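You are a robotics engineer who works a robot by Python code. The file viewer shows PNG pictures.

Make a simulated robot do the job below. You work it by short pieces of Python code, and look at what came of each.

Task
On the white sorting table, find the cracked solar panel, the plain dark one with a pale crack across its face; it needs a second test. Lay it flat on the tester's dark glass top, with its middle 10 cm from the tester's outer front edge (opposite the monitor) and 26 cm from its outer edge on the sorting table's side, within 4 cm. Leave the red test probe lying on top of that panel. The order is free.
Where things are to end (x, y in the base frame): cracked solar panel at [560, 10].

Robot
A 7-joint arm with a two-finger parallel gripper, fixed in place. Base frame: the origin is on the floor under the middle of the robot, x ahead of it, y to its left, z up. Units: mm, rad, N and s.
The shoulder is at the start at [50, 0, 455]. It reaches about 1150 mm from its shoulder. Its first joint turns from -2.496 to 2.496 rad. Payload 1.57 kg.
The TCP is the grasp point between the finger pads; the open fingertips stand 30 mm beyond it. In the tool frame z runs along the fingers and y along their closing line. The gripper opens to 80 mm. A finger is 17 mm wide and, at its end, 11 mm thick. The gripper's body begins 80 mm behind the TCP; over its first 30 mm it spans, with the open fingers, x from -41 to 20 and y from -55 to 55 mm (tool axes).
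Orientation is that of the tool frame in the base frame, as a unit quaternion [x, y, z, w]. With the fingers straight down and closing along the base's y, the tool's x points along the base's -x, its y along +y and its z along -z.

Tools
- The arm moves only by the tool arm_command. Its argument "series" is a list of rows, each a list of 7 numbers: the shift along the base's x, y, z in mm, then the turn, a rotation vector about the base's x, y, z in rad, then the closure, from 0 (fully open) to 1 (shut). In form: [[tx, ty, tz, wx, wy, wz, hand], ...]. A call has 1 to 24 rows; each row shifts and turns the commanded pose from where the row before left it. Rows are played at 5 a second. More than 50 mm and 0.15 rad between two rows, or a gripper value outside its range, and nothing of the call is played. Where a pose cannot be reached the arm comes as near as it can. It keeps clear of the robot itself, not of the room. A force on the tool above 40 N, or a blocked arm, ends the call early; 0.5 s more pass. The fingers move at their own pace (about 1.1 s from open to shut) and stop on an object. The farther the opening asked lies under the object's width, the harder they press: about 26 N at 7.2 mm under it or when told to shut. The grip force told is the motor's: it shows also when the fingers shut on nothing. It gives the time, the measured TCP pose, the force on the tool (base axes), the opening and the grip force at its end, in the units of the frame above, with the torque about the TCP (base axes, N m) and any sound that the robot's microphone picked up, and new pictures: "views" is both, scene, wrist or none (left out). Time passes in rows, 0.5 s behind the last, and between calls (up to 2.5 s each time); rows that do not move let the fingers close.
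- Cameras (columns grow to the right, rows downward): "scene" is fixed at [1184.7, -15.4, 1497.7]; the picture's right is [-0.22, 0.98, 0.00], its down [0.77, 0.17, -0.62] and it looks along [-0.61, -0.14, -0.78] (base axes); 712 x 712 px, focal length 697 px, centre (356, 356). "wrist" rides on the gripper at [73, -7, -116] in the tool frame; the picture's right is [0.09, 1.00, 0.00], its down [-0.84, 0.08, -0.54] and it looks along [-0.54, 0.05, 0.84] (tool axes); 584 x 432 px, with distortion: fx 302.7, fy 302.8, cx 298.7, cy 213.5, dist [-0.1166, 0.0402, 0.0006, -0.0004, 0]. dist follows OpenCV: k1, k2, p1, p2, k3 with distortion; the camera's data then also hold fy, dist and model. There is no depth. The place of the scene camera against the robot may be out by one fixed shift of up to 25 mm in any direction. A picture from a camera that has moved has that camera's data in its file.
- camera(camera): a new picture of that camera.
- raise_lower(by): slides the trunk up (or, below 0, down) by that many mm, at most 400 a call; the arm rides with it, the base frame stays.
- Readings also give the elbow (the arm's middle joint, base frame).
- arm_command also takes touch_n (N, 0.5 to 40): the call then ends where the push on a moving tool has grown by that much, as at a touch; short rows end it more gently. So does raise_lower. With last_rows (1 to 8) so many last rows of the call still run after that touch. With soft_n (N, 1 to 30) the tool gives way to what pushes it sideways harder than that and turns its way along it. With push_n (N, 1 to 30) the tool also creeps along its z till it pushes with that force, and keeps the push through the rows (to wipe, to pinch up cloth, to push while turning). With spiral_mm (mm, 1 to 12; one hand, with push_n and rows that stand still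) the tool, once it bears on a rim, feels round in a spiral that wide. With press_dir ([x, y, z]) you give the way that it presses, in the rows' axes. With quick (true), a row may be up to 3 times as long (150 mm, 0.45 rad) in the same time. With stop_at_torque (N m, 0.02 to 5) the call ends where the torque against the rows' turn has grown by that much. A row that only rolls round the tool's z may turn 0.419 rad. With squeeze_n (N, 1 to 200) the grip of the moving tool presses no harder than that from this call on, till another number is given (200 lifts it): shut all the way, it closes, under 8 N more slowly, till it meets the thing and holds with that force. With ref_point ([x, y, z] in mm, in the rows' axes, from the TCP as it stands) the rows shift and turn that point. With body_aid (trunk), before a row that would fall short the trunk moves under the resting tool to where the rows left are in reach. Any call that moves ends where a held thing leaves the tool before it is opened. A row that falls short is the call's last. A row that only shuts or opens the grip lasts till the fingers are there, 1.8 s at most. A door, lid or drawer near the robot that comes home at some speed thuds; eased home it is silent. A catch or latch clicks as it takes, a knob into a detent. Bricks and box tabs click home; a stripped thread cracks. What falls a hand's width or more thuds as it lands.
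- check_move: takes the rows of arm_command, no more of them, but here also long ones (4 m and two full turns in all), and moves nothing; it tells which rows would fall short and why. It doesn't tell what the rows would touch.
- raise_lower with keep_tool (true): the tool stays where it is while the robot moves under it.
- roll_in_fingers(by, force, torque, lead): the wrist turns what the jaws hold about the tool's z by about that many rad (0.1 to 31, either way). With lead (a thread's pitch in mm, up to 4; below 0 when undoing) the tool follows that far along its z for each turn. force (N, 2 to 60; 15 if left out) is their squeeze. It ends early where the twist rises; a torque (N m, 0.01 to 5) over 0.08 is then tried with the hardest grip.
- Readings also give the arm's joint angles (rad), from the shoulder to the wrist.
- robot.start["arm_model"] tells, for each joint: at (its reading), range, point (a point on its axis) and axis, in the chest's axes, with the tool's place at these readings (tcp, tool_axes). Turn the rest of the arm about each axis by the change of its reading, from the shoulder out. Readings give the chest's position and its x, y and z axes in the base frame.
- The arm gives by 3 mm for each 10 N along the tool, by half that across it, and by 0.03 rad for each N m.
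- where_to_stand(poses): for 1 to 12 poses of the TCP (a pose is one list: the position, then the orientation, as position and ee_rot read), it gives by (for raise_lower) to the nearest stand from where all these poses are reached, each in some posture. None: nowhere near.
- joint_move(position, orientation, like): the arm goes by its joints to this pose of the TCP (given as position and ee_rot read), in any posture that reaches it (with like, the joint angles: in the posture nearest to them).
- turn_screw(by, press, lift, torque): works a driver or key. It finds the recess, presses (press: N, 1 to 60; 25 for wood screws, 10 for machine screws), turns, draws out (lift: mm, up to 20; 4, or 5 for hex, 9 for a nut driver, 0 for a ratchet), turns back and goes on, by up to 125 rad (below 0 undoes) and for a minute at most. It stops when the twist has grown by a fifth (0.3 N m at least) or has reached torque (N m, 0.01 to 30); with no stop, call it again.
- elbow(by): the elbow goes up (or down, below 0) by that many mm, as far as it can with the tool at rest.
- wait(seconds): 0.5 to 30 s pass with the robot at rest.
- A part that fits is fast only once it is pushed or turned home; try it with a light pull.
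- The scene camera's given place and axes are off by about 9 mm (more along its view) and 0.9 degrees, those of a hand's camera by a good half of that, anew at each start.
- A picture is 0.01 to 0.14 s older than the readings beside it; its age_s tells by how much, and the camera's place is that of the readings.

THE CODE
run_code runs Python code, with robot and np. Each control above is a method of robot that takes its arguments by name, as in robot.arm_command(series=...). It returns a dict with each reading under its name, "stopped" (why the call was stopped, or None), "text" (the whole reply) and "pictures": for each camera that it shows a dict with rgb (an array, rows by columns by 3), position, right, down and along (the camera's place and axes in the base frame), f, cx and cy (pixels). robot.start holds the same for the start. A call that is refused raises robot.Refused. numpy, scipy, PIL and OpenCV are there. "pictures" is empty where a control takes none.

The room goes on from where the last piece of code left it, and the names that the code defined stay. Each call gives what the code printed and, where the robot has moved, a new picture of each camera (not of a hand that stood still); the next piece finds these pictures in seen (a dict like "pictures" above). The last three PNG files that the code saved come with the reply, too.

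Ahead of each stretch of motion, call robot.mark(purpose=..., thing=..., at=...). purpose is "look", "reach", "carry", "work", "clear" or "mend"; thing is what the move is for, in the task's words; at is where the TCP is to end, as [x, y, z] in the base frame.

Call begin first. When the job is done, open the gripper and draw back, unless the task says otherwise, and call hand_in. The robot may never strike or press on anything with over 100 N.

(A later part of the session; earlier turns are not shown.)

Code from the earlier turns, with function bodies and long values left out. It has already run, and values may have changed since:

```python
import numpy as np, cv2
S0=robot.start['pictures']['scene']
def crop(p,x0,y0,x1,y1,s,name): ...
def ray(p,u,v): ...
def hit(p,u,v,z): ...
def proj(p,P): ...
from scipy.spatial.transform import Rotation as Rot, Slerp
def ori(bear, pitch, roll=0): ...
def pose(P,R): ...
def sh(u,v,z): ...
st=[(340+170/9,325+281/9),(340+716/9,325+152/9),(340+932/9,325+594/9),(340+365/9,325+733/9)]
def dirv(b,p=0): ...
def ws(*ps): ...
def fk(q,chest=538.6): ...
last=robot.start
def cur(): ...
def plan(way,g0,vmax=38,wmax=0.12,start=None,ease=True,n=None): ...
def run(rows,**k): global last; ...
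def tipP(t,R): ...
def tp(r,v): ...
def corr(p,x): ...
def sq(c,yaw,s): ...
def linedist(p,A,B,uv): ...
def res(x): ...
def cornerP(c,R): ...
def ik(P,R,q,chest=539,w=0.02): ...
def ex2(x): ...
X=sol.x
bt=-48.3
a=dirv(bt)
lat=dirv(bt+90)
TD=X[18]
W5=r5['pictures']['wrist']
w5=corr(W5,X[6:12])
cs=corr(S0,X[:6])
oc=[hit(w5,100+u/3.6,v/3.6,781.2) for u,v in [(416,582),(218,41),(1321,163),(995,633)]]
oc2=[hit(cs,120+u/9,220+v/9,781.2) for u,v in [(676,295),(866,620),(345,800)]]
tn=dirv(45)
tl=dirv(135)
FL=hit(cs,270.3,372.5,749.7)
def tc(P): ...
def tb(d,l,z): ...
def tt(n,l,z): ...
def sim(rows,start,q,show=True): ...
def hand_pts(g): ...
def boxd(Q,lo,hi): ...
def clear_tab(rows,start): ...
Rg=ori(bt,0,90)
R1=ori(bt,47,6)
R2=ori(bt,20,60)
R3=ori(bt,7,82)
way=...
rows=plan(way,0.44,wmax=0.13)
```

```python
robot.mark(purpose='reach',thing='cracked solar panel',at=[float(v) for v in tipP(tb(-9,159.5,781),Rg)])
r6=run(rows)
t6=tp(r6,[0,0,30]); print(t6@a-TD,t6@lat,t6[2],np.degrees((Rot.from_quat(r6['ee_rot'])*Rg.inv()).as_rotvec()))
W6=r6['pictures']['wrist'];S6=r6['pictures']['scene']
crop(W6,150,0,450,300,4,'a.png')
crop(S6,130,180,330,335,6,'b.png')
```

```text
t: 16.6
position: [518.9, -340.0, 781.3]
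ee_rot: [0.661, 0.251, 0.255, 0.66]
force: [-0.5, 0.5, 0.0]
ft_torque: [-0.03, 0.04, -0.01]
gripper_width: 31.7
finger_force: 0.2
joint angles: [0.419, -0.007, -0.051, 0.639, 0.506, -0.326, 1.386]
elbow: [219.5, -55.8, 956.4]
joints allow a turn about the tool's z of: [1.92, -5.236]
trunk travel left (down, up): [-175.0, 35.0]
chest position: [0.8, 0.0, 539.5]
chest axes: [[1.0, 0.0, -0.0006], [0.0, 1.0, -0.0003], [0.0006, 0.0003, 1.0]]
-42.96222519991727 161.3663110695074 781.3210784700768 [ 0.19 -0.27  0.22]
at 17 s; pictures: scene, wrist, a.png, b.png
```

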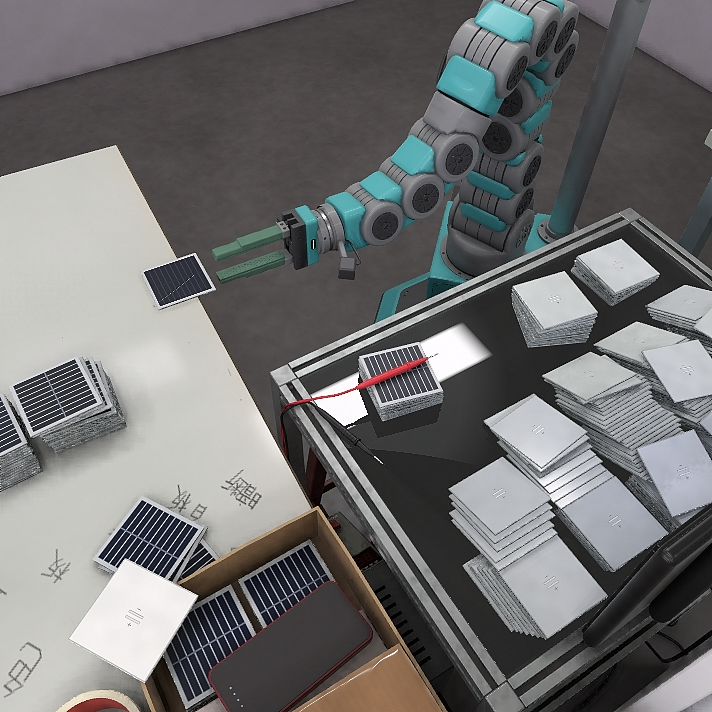

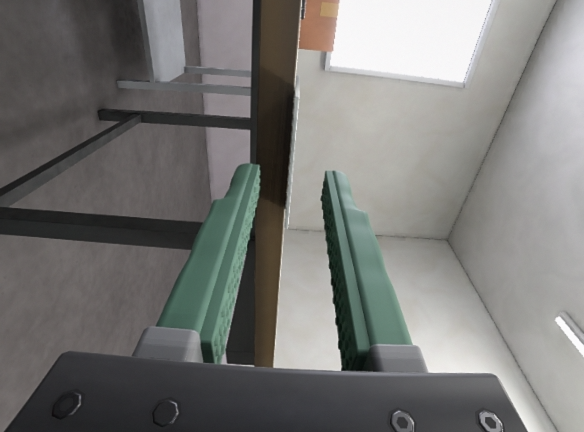

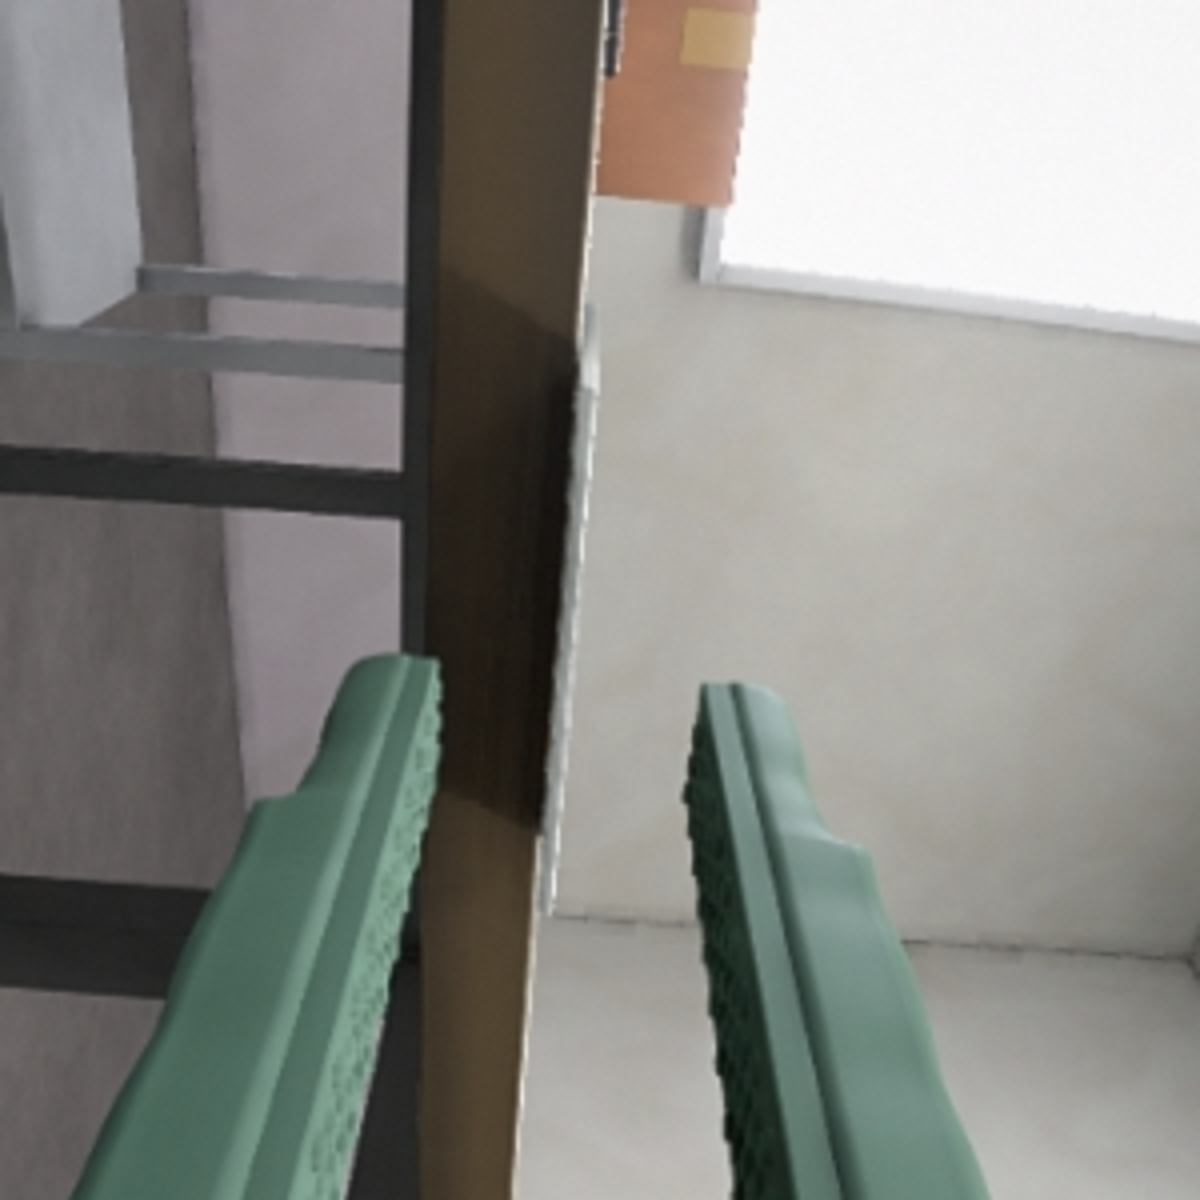

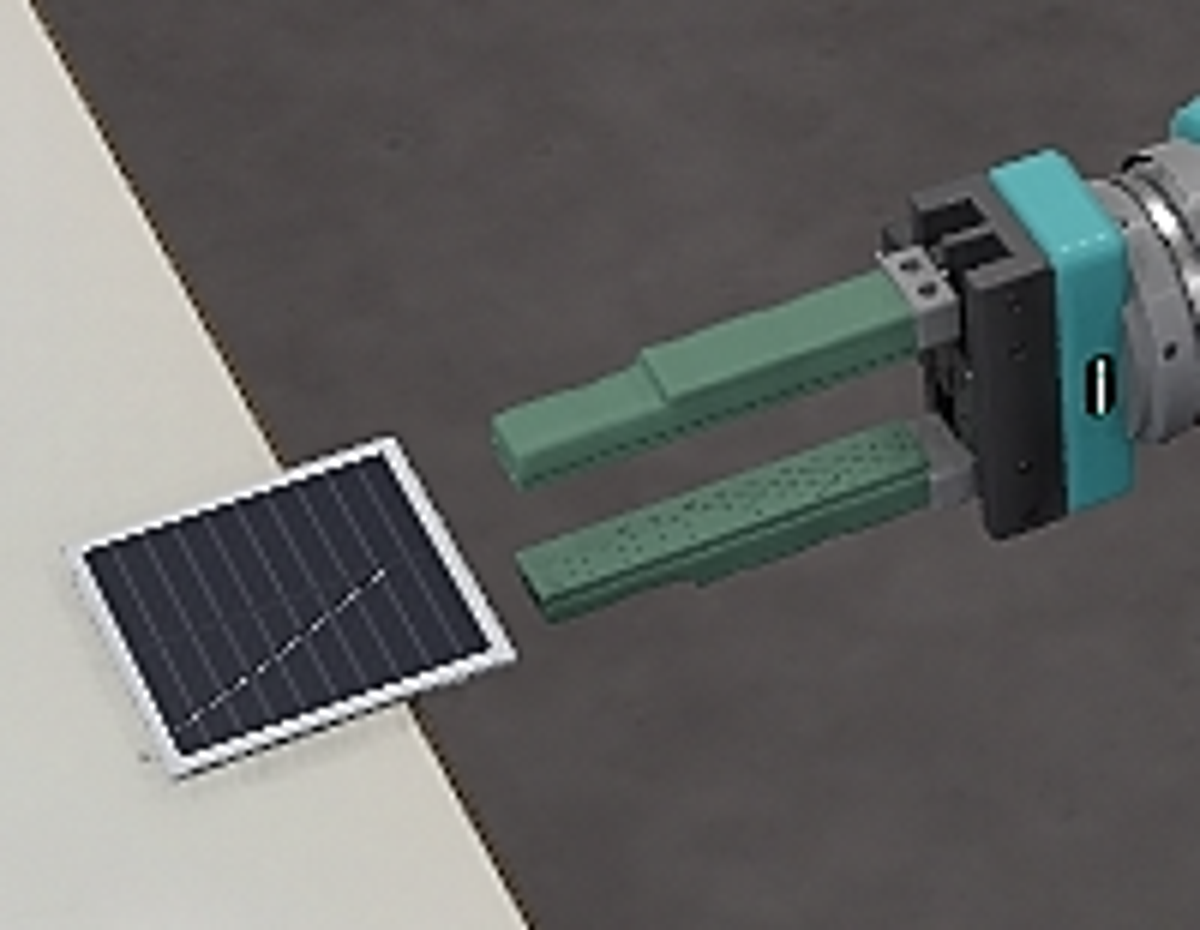

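```python
rows=plan([(tipP(tb(-8.5,160,780.8),Rg),Rg,0.78)],0.6,vmax=10)
rows+=[[0,0,0,0,0,0,1.0]]
r7=run(rows,squeeze_n=15)
t7=tp(r7,[0,0,30]); print(t7@a-TD,t7@lat,t7[2],np.degrees((Rot.from_quat(r7['ee_rot'])*Rg.inv()).as_rotvec()))
W7=r7['pictures']['wrist'];S7=r7['pictures']['scene']
crop(W7,150,0,450,300,4,'a.png')
crop(S7,130,180,330,335,6,'b.png')
```

```text
rows 6 max step 8.2 0.002
t: 19.1
position: [540.8, -368.0, 779.0]
ee_rot: [0.661, 0.253, 0.251, 0.66]
force: [-0.5, 0.6, 2.4]
ft_torque: [-0.04, -0.05, -0.03]
gripper_width: 1.6
finger_force: 26.2
joint angles: [0.468, 0.021, -0.045, 0.611, 0.469, -0.316, 1.379]
elbow: [235.7, -76.9, 953.2]
joints allow a turn about the tool's z of: [2.618, -5.585]
trunk travel left (down, up): [-175.0, 35.0]
chest position: [0.8, 0.0, 539.5]
chest axes: [[1.0, 0.0, -0.0006], [0.0, 1.0, -0.0003], [0.0006, 0.0003, 1.0]]
-7.487688656680348 159.01196638180306 778.9300972155941 [0.02 0.18 0.07]
at 19 s; pictures: scene, wrist, a.png, b.png
```

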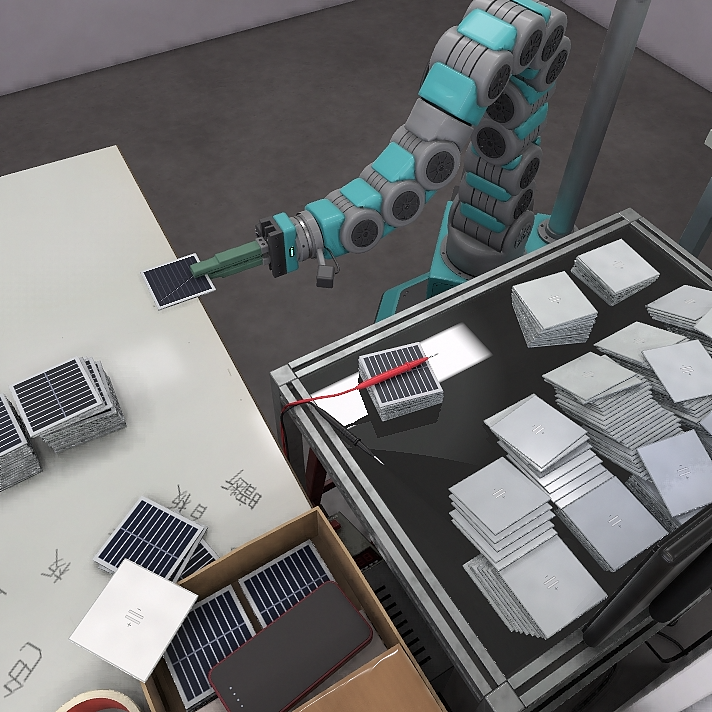

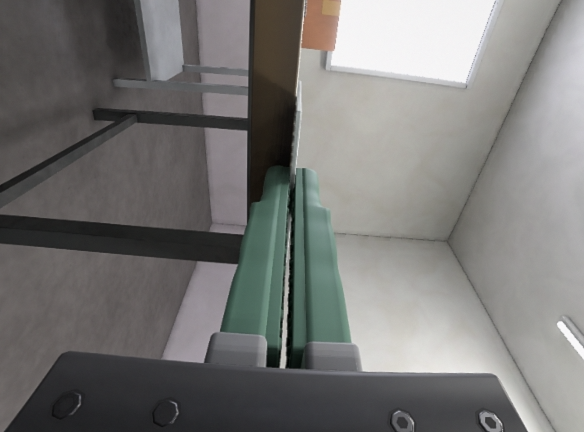

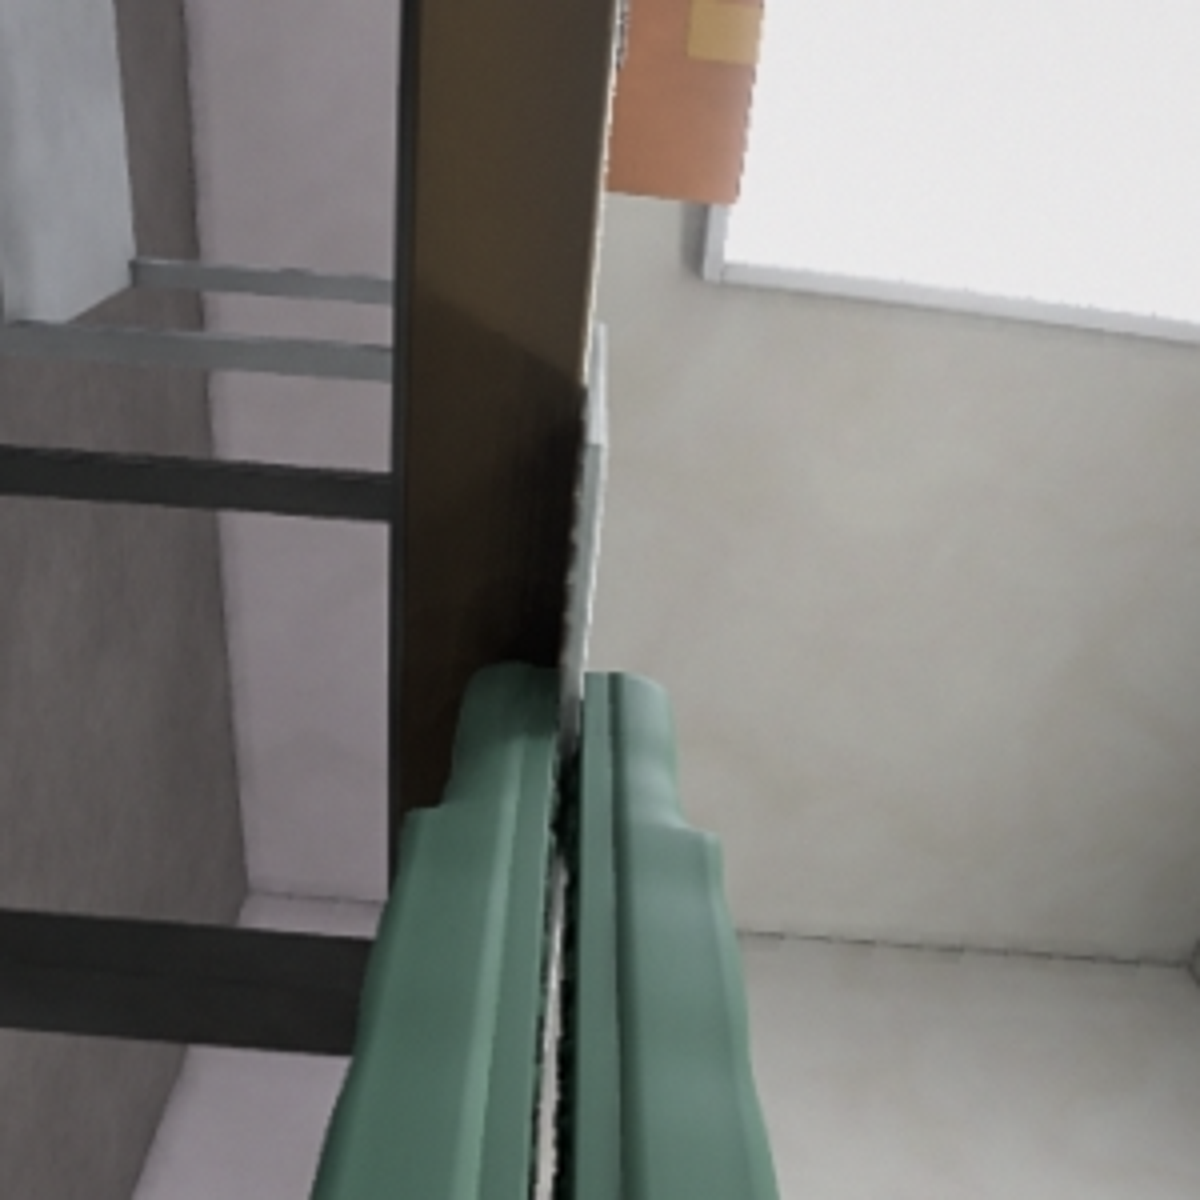

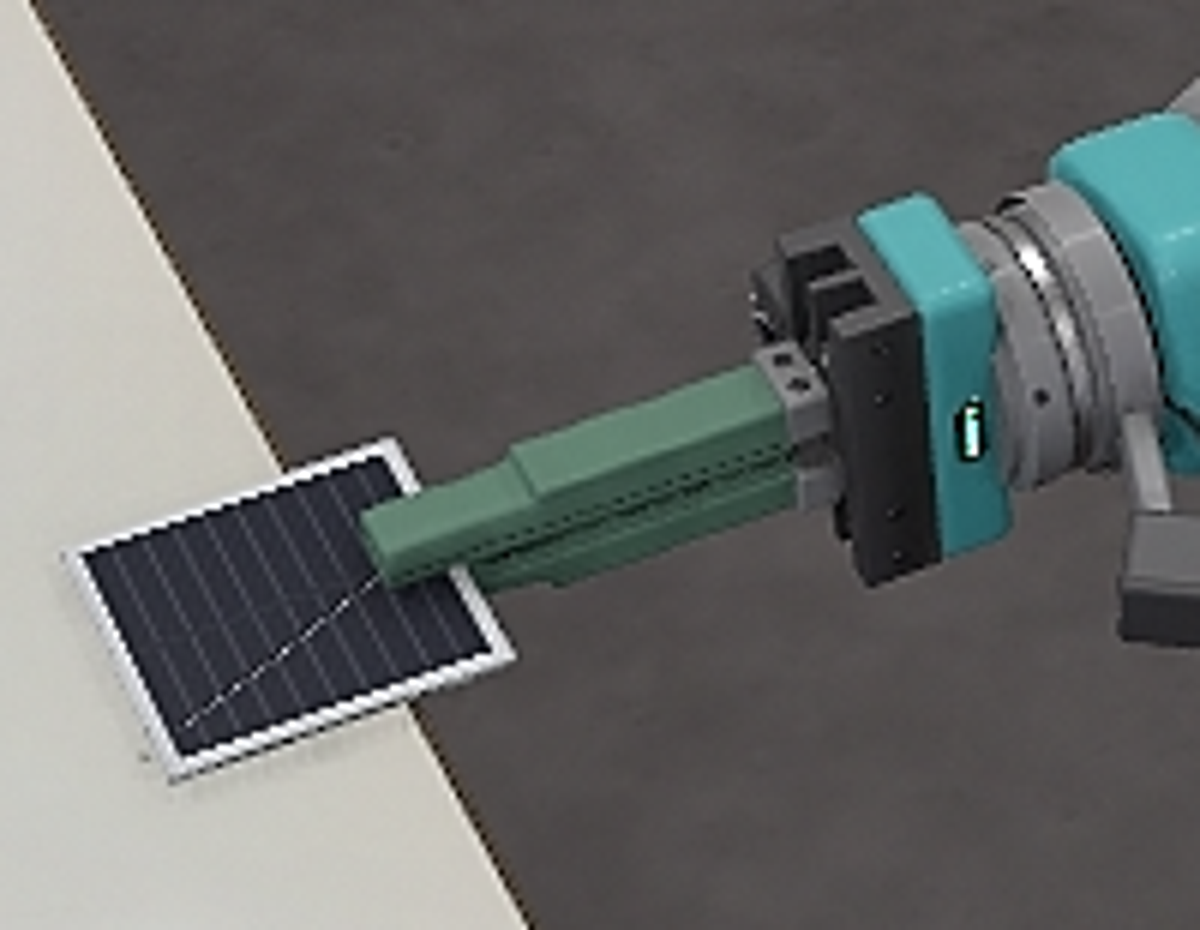

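```python
print('left stack top',[tc(hit(cs,490+u/5,190+v/5,797)).round() for u,v in [(112,485),(372,405),(540,612),(272,698)]])
w7=corr(W7,X[6:12]); P7,R7=cur()
def intool(p,r,u,v,x=8.5):
    o,d=ray(p,u,v); R=Rot.from_quat(r['ee_rot']); o=R.inv().apply(o-np.array(r['position'])); d=R.inv().apply(d); return o+d*(x-o[0])/d[0]
print('lower finger outline',[intool(w7,r7,150+u/4,v/4).round(1) for u,v in [(555,668),(505,662),(470,690),(455,770),(440,805),(408,812),(365,1000),(320,1180)]])
pan=np.array([[x,y,z] for x in np.linspace(-39.5,40.5,5) for y in (-1.2,1.2) for z in np.linspace(11.3,91,5)])
boxes={'tester':([0,0,0],[520,660,750]),'stack':([53,66,750],[155,184,793]),'left':([45,310,750],[175,425,800]),'back':([200,100,750],[500,650,830])}
def clear_all(rows,start,held=None):
    P,R=start; out=[]
    for r in rows:
        P=P+r[:3]; R=Rot.from_rotvec(r[3:6])*R
        H=hand_pts(r[6]); H=H if held is None else np.r_[H,held]
        Q=P+R.apply(H); Qt=np.c_[Q@a-TD,Q@lat,Q[:,2]]; Qc=np.c_[(Q-FL)@tn,(Q-FL)@tl,Q[:,2]]
        out.append([boxd(Qt,np.array([-3,-500,750]),np.array([900,900,779])).min()]+[boxd(Qc,np.array(lo),np.array(hi)).min() for lo,hi in boxes.values()])
    return np.round(np.array(out)).astype(int).T
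Rl=ori(43,18,90)
def farP(F,R): return np.array(F,float)-R.apply([0.5,-1.2,91])
Ra=ori(bt,0,90); Rb=ori(-12,5,90); Rc=ori(34,15,90)
way=[(P7+[0,0,30]-6*a,Ra,1),([528,-215,846],Rb,1),(farP(tt(130,245,815),Rc),Rc,1),(farP(tt(143,255,770),Rl),Rl,1)]
rows=plan(way,1,vmax=36,wmax=0.115)
print(clear_all(rows,cur(),pan))
print(robot.check_move(series=rows+[[0,0,-26,0,0,0,1]])['text'])
```

```text
left stack top [array([ 72., 327., 797.]), array([ 85., 407., 797.]), array([164., 393., 797.]), array([150., 314., 797.])]
lower finger outline [array([ 8.5,  0.5, 25.3]), array([ 8.5, -5.6, 25.8]), array([ 8.5, -9.1, 17. ]), array([ 8.5, -8.9, -2.4]), array([ 8.5, -9.7, -9.7]), array([  8.5, -12.5, -11.4]), array([  8.5, -12.2, -39.6]), array([  8.5, -12.2, -57.7])]
rows 17 max step 32.8 0.113
[[  9  27  41  49  55  63  78  94 116 142 170 197 222 243 256 259 254]
 [ 80  86  94  96  95  93  87  85  83  80  77  74  71  67  59  33  20]
 [132 133 136 133 127 105  74  55  41  37  34  32  29  27  30  30  31]
 [211 205 191 172 152 136 121 110 101  96  90  66  50  38  23  12  12]
 [279 280 283 279 273 245 211 183 158 133 110  90  74  64  61  56  55]]
every row is in reach
at 19 s; pictures: scene, wrist
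```

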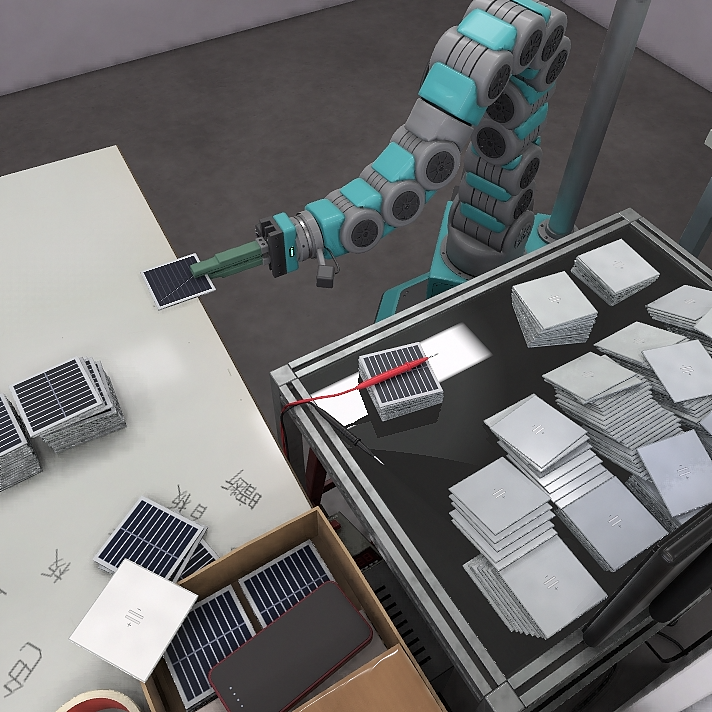

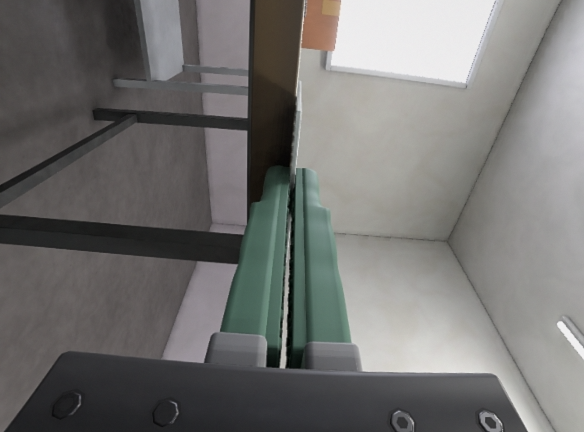

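```python
robot.mark(purpose='carry',thing='cracked solar panel',at=[float(v) for v in farP(tt(143,255,749),Rl)])
r8=run(rows)
print(tc(tp(r8,[0.5,-1.2,91])),np.degrees((Rot.from_quat(r8['ee_rot'])*Rl.inv()).as_rotvec()))
W8=r8['pictures']['wrist'];S8=r8['pictures']['scene']
crop(W8,0,0,584,432,2.5,'a.png')
crop(S8,330,220,570,430,5,'b.png')
```

```text
t: 23.5
position: [529.1, -23.9, 799.8]
ee_rot: [0.321, 0.741, 0.54, 0.236]
force: [0.4, 0.5, -1.0]
ft_torque: [-0.02, 0.01, 0.02]
gripper_width: 1.2
finger_force: 16.0
joint angles: [0.279, -0.044, 0.621, 0.501, -0.141, 0.227, 0.382]
elbow: [117.1, -240.4, 890.0]
joints allow a turn about the tool's z of: [3.491, -3.316]
trunk travel left (down, up): [-175.0, 35.0]
chest position: [0.7, 0.0, 541.0]
chest axes: [[1.0, 0.0, -0.0003], [0.0, 1.0, 0.0002], [0.0003, -0.0002, 1.0]]
[142.25 256.03 770.9 ] [ 0.04 -0.3   0.03]
at 24 s; pictures: scene, wrist, a.png, b.png
```

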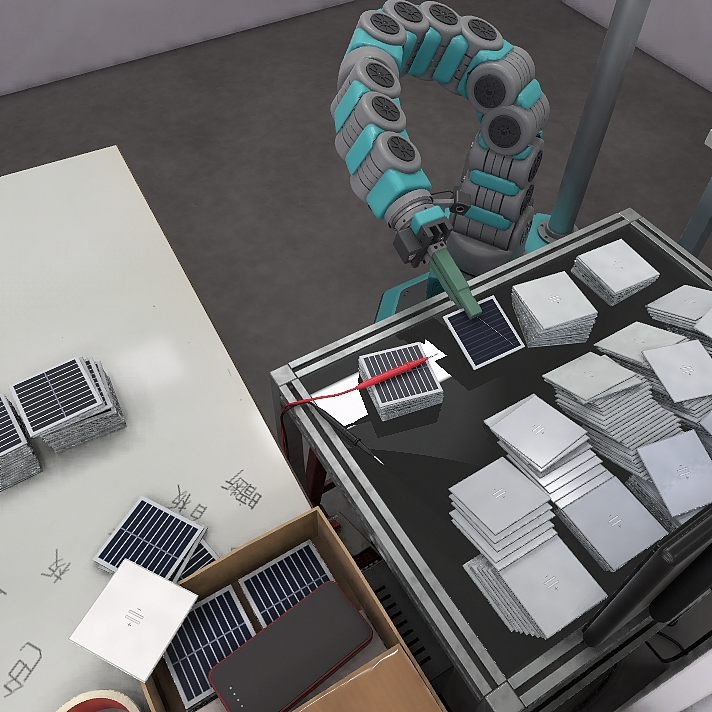

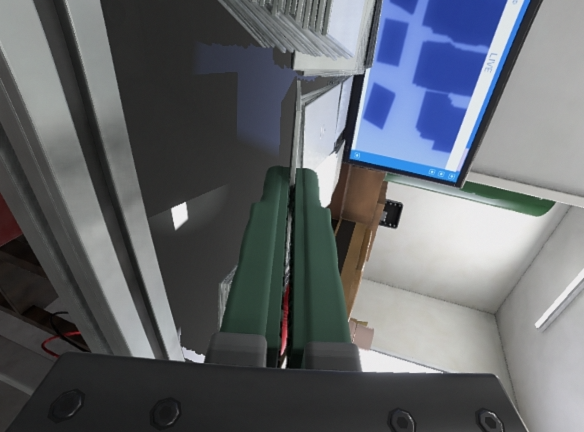

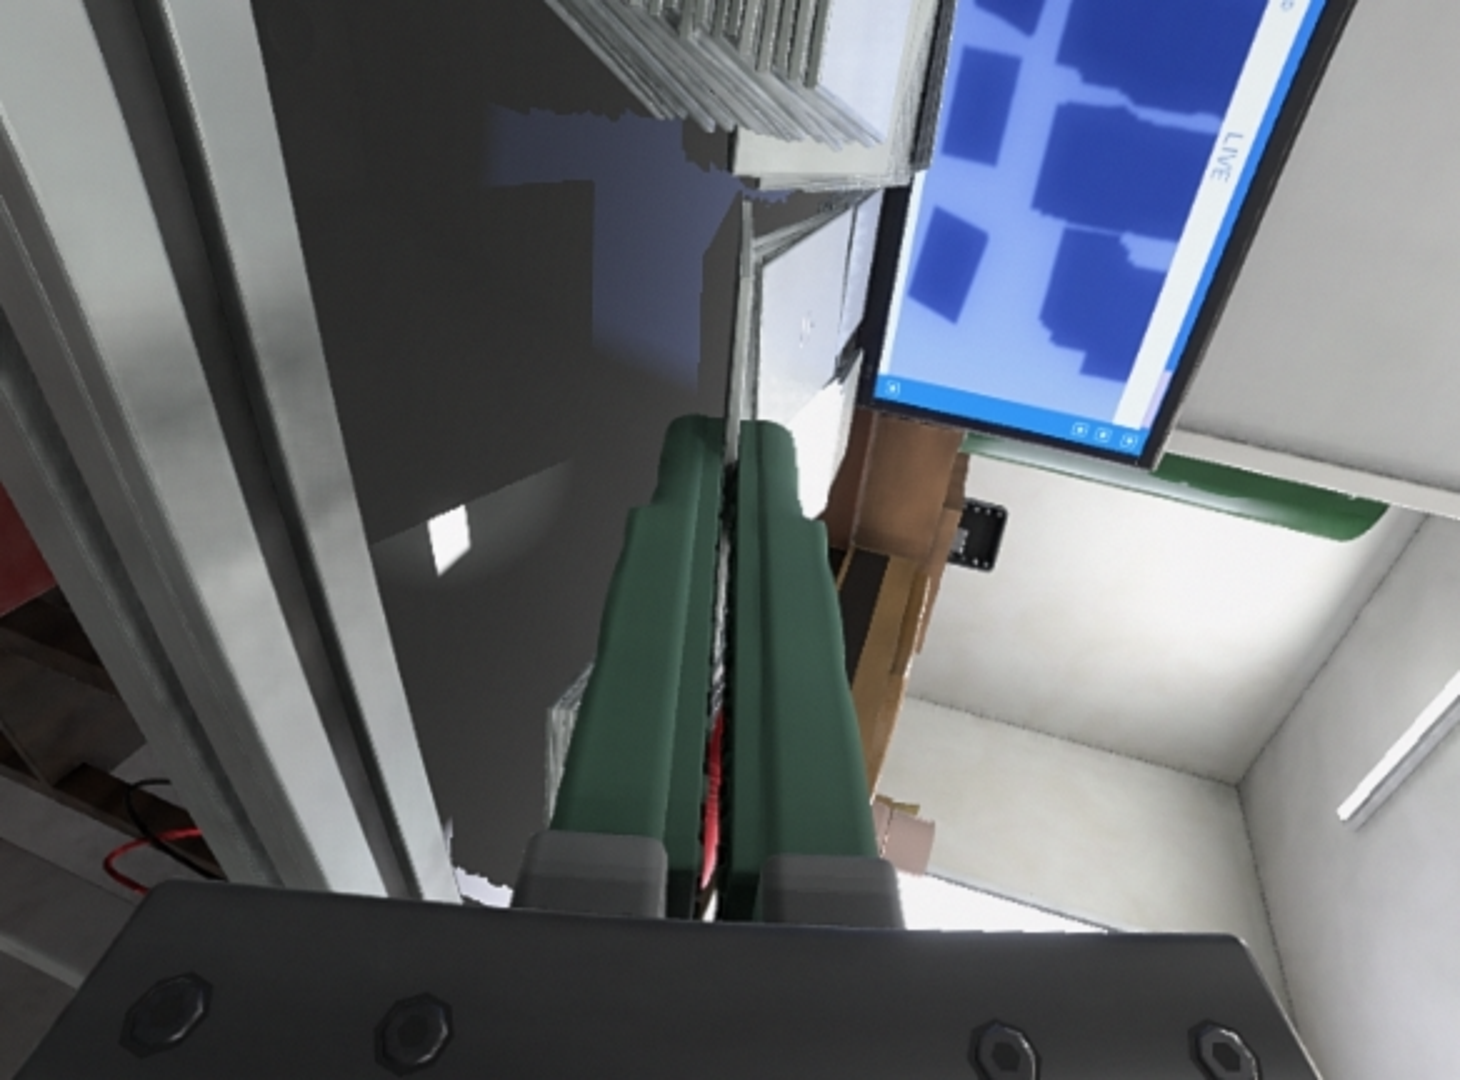

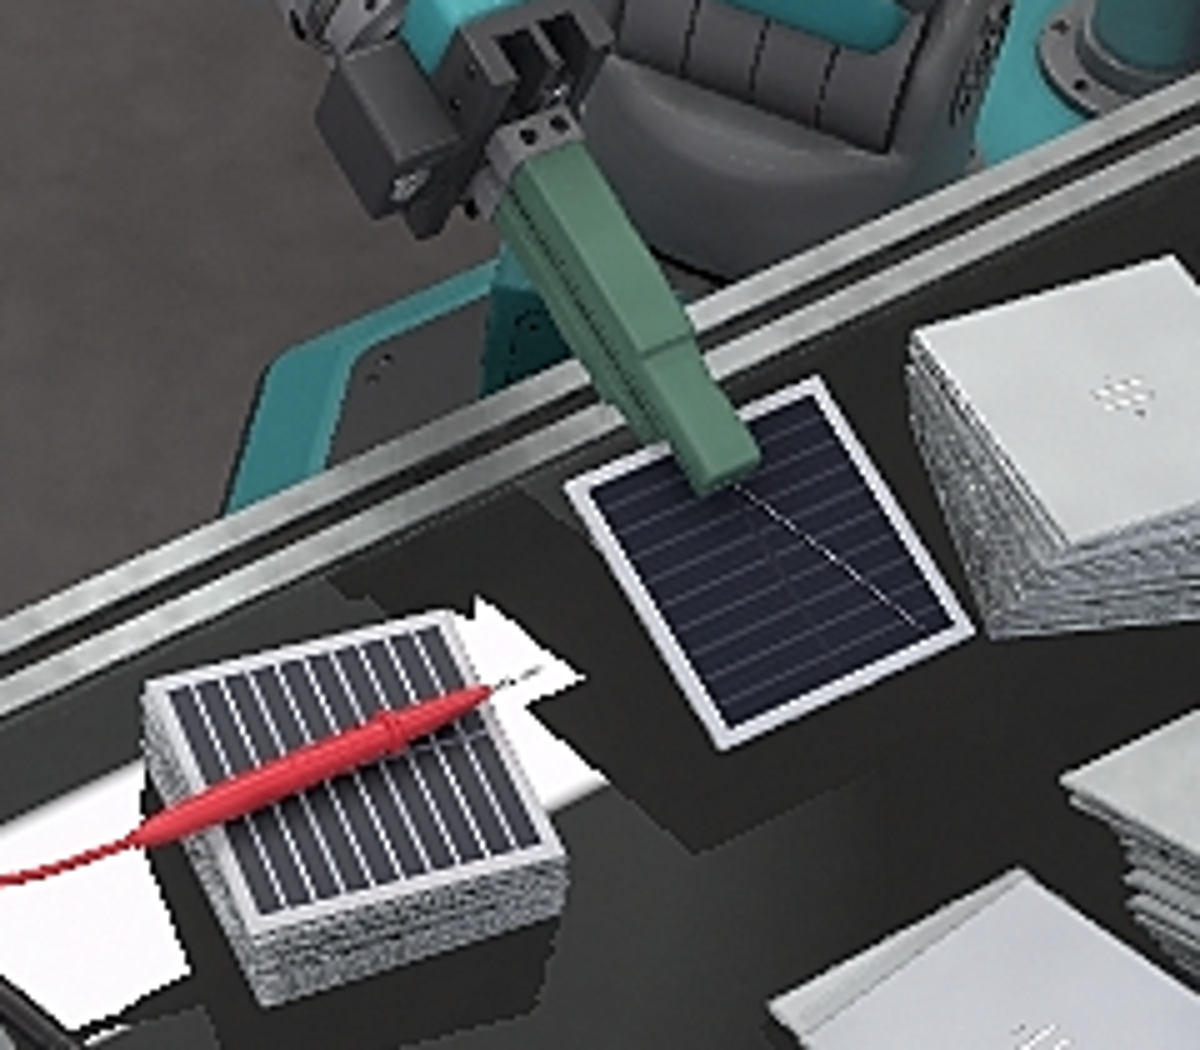

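```python
for v,uv in [([-39.5,1.2,91],(724,750)),([40.5,1.2,91],(975,630)),([-39.5,1.2,11.3],(565,487)),([40.5,1.2,11.3],(816,375))]:
    P=tp(r8,v); print(tc(P),(proj(cs,P)-[330,220])*5,uv)
P=tp(r8,[-39.5,-1.2,91]); off=np.array([724,750])-(proj(cs,tp(r8,[-39.5,1.2,91]))-[330,220])*5
for zg in (742,744,746,748,750,752):
    M=P.copy(); M[2]=2*zg-P[2]; print(zg,(proj(cs,M)-[330,220])*5+off)
print(robot.check_move(series=[[0,0,-26,0,0,0,1]])['text'])
```

```text
[141.6  216.03 773.31] [728.6  739.26] (724, 750)
[144.36 295.98 773.06] [981.78 620.07] (975, 630)
[ 65.75 218.72 797.62] [569.05 474.79] (565, 487)
[ 68.5  298.67 797.37] [820.83 365.81] (816, 375)
742 [687.3  887.18]
744 [689.51 878.4 ]
746 [691.73 869.55]
748 [693.97 860.65]
750 [696.22 851.68]
752 [698.48 842.65]
every row is in reach
at 24 s; pictures: scene, wrist
```

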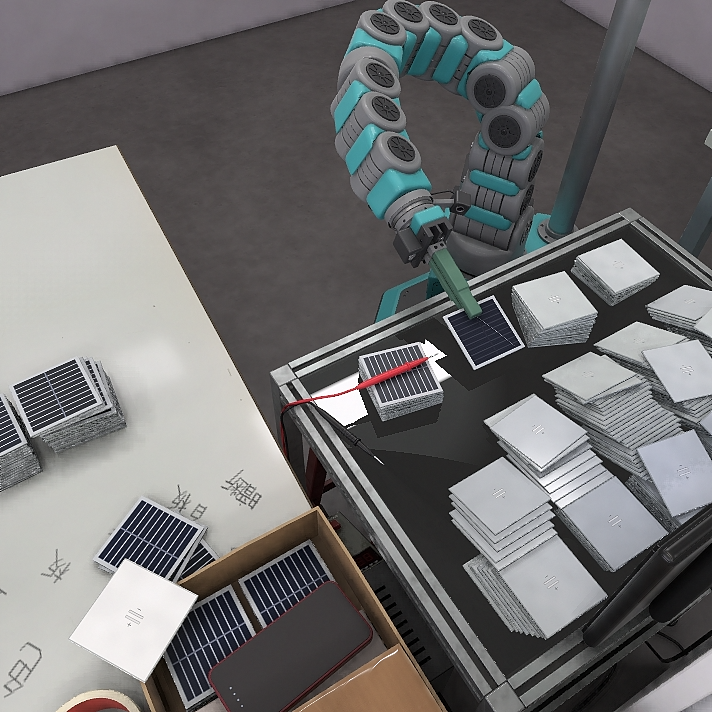

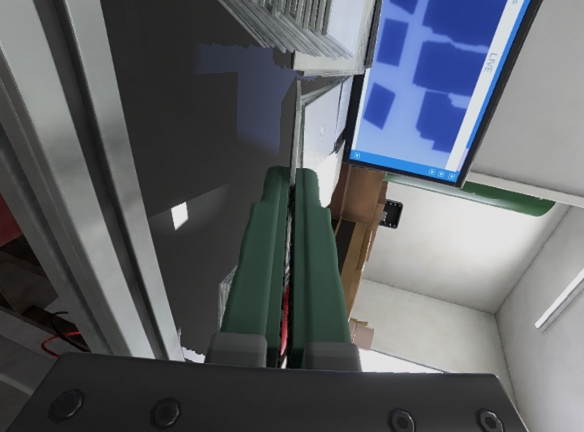

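```python
rows=[[0,0,-d,0,0,0,1] for d in (4,5,5,3,1.5,1,0.7,0.7,0.7,0.7,0.7,0.7)]
r9=run(rows,touch_n=1.5)
print(tc(tp(r9,[0.5,-1.2,91])),np.degrees((Rot.from_quat(r9['ee_rot'])*Rl.inv()).as_rotvec()))
W9=r9['pictures']['wrist'];S9=r9['pictures']['scene']
crop(W9,150,30,450,330,4,'a.png')
crop(S9,330,220,570,430,5,'b.png')
```

```text
t: 26.1
position: [528.5, -24.2, 778.6]
ee_rot: [0.322, 0.741, 0.54, 0.237]
force: [0.1, 0.0, 0.7]
ft_torque: [0.06, -0.02, 0.04]
gripper_width: 1.6
finger_force: 16.5
joint angles: [0.389, -0.021, 0.541, 0.527, 0.188, 0.216, 0.096]
elbow: [120.7, -231.0, 907.6]
joints allow a turn about the tool's z of: [3.491, -3.316]
trunk travel left (down, up): [-175.0, 35.0]
chest position: [0.6, 0.0, 540.5]
chest axes: [[1.0, 0.0, -0.0003], [0.0, 1.0, 0.0002], [0.0003, -0.0002, 1.0]]
stopped in row 10: the force on the tool changed by as much as was asked; the commanded pose now lies on the row's line, as far along as the tool got
[141.61 256.   749.72] [ 0.03 -0.32 -0.12]
at 26 s; pictures: scene, wrist, a.png, b.png
```

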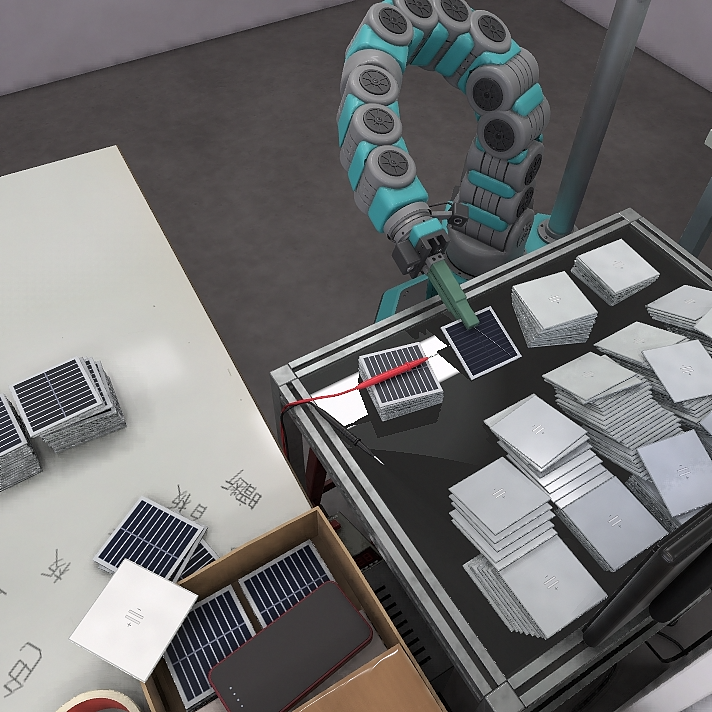

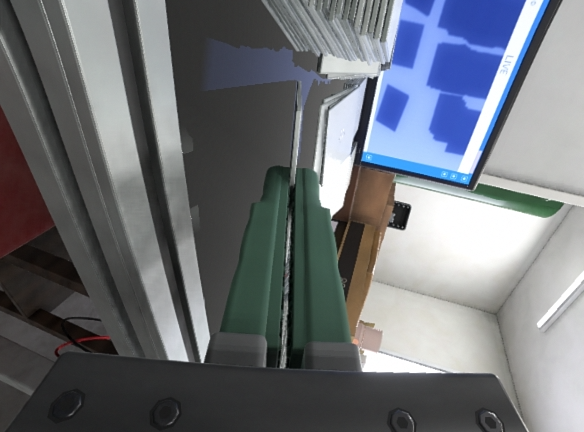

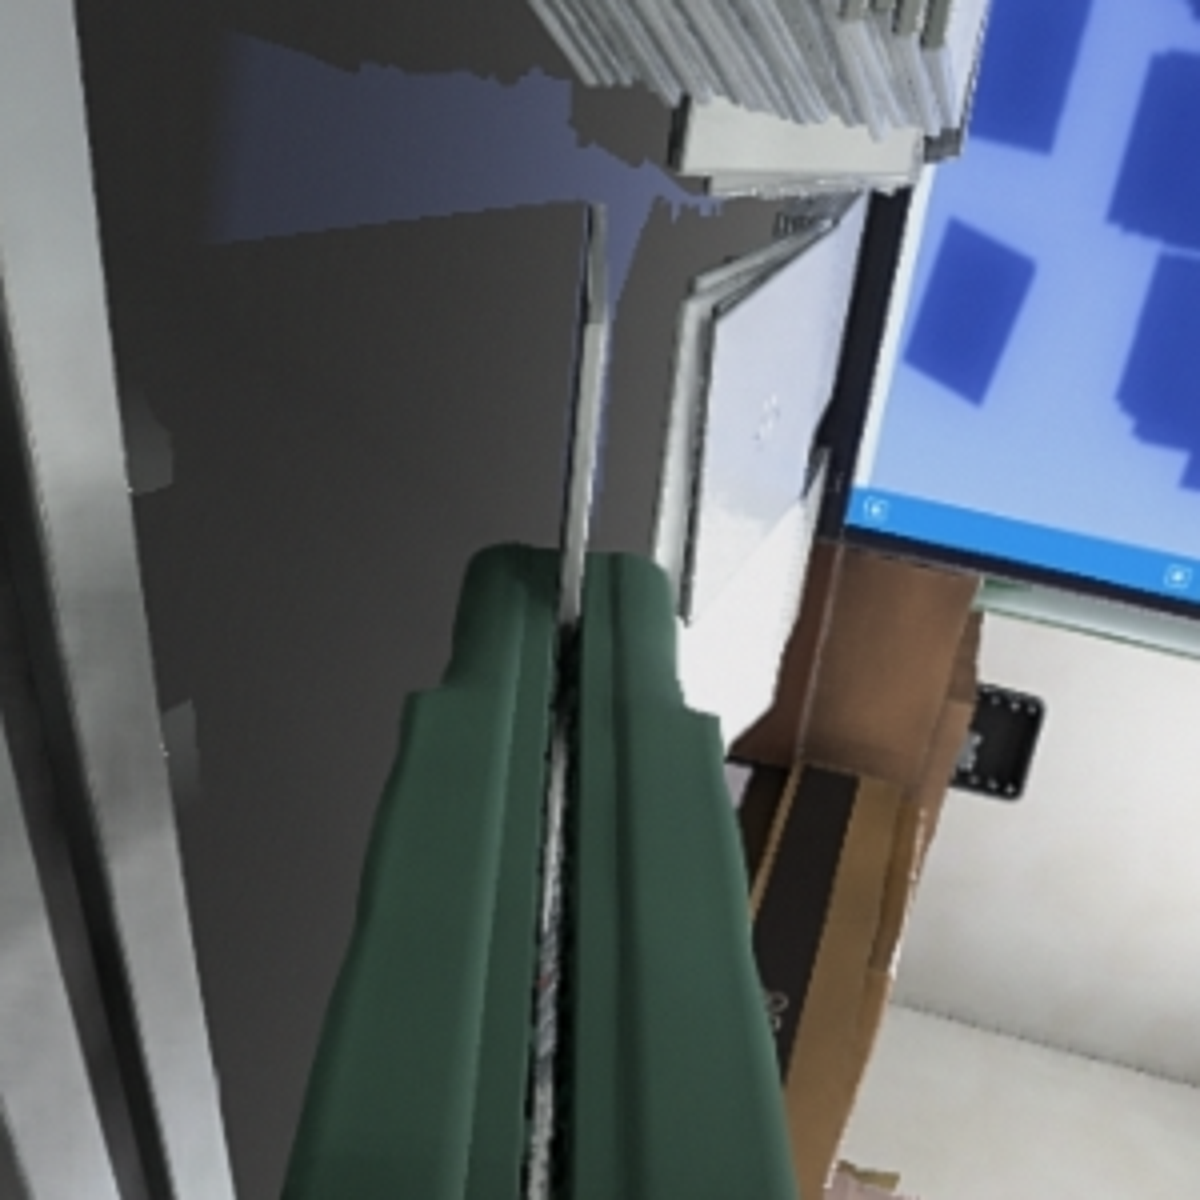

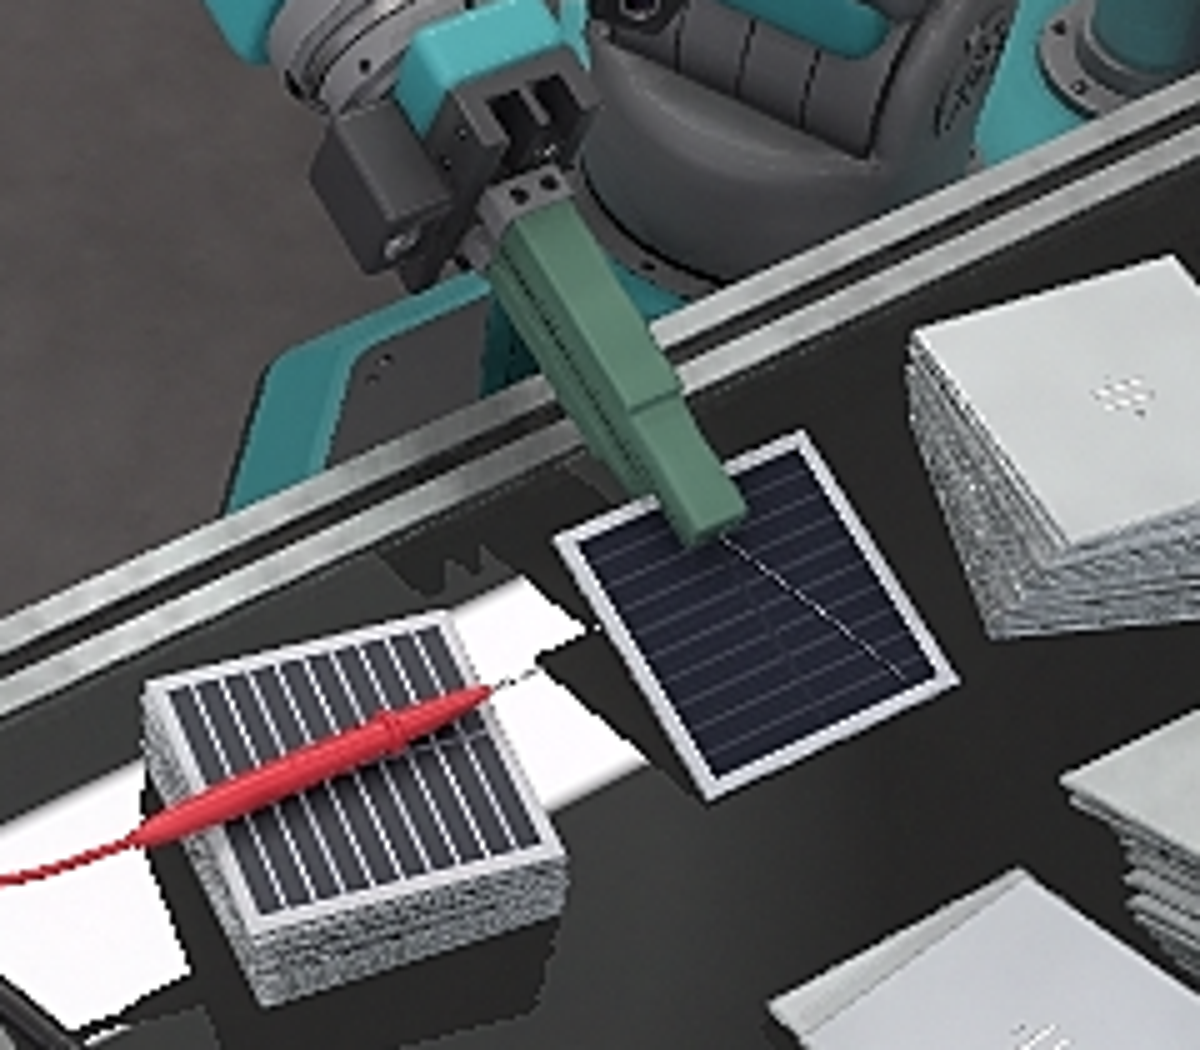

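```python
P9,R9=cur(); K0=tp(r9,[0,-5,30]); hd=dirv(43); print(tc(K0))
seq=[(23,-1,764.6,13.4),(30,-2.2,763.8,16.8),(37,-3.6,762.8,20.2),(44,-5.5,761.7,23.6),(50,-9,760.6,27),(54,-15,760,27),(56,-22,759.8,27),(57,-27,760.5,27)]
rows=[[0,0,0,0,0,0,1-10/80]]; Pp,Rq=P9,R9
for pit,dn,z,w in seq:
    R=Rot.from_rotvec(dirv(133)*np.radians(pit-18))*R9; K=K0+dn*hd; K[2]=z; P=K-R.apply([0,-w/2,30])
    rows.append([float(v) for v in np.r_[P-Pp,(R*Rq.inv()).as_rotvec(),1-w/80]]); Pp,Rq=P,R
print(np.array(rows)); print(clear_all(rows,cur()))
chk=robot.check_move(series=rows)['text'];print(chk)
if chk.startswith('every'):
    robot.mark(purpose='clear',thing='cracked solar panel',at=[float(v) for v in Pp])
    r10=run(rows)
    W10=r10['pictures']['wrist'];S10=r10['pictures']['scene']
    crop(W10,0,0,584,432,2.5,'a.png')
    crop(S10,330,220,570,430,5,'b.png')
```

```text
[ 82.38 257.75 764.69]
[[ 0.    0.    0.    0.    0.    0.    0.88]
 [ 0.71  0.67  3.78 -0.06  0.06  0.    0.83]
 [ 1.46  1.37  3.6  -0.08  0.09 -0.    0.79]
 [ 1.81  1.7   2.86 -0.08  0.09 -0.    0.75]
 [ 1.89  1.77  2.13 -0.08  0.09  0.    0.7 ]
 [ 0.68  0.64  1.25 -0.07  0.08 -0.    0.66]
 [-2.76 -2.57 -0.04 -0.05  0.05  0.    0.66]
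 [-4.3  -4.01  0.02 -0.02  0.03 -0.    0.66]
 [-3.24 -3.02  0.8  -0.01  0.01  0.    0.66]]
[[256 256 256 257 258 259 260 261 261]
 [  5   6   6   6   6   5   5   5   6]
 [ 65  65  64  64  64  64  64  65  65]
 [ 42  42  42  42  42  42  42  42  42]
 [112 110 107 104 101 100 104 110 115]]
every row is in reach
t: 28.5
position: [526.6, -27.4, 793.3]
ee_rot: [0.383, 0.878, 0.261, 0.117]
force: [0.0, 0.0, -0.4]
ft_torque: [0.02, -0.07, -0.01]
gripper_width: 27.1
finger_force: 0.1
joint angles: [0.246, 0.01, 0.093, 0.379, 0.314, 0.431, 0.497]
elbow: [186.6, -81.4, 1040.7]
joints allow a turn about the tool's z of: [2.793, -4.189]
trunk travel left (down, up): [-175.0, 35.0]
chest position: [0.9, 0.4, 540.5]
chest axes: [[1.0, 0.0, -0.0007], [0.0, 1.0, -0.0005], [0.0007, 0.0005, 1.0]]
at 28 s; pictures: scene, wrist, a.png, b.png
```

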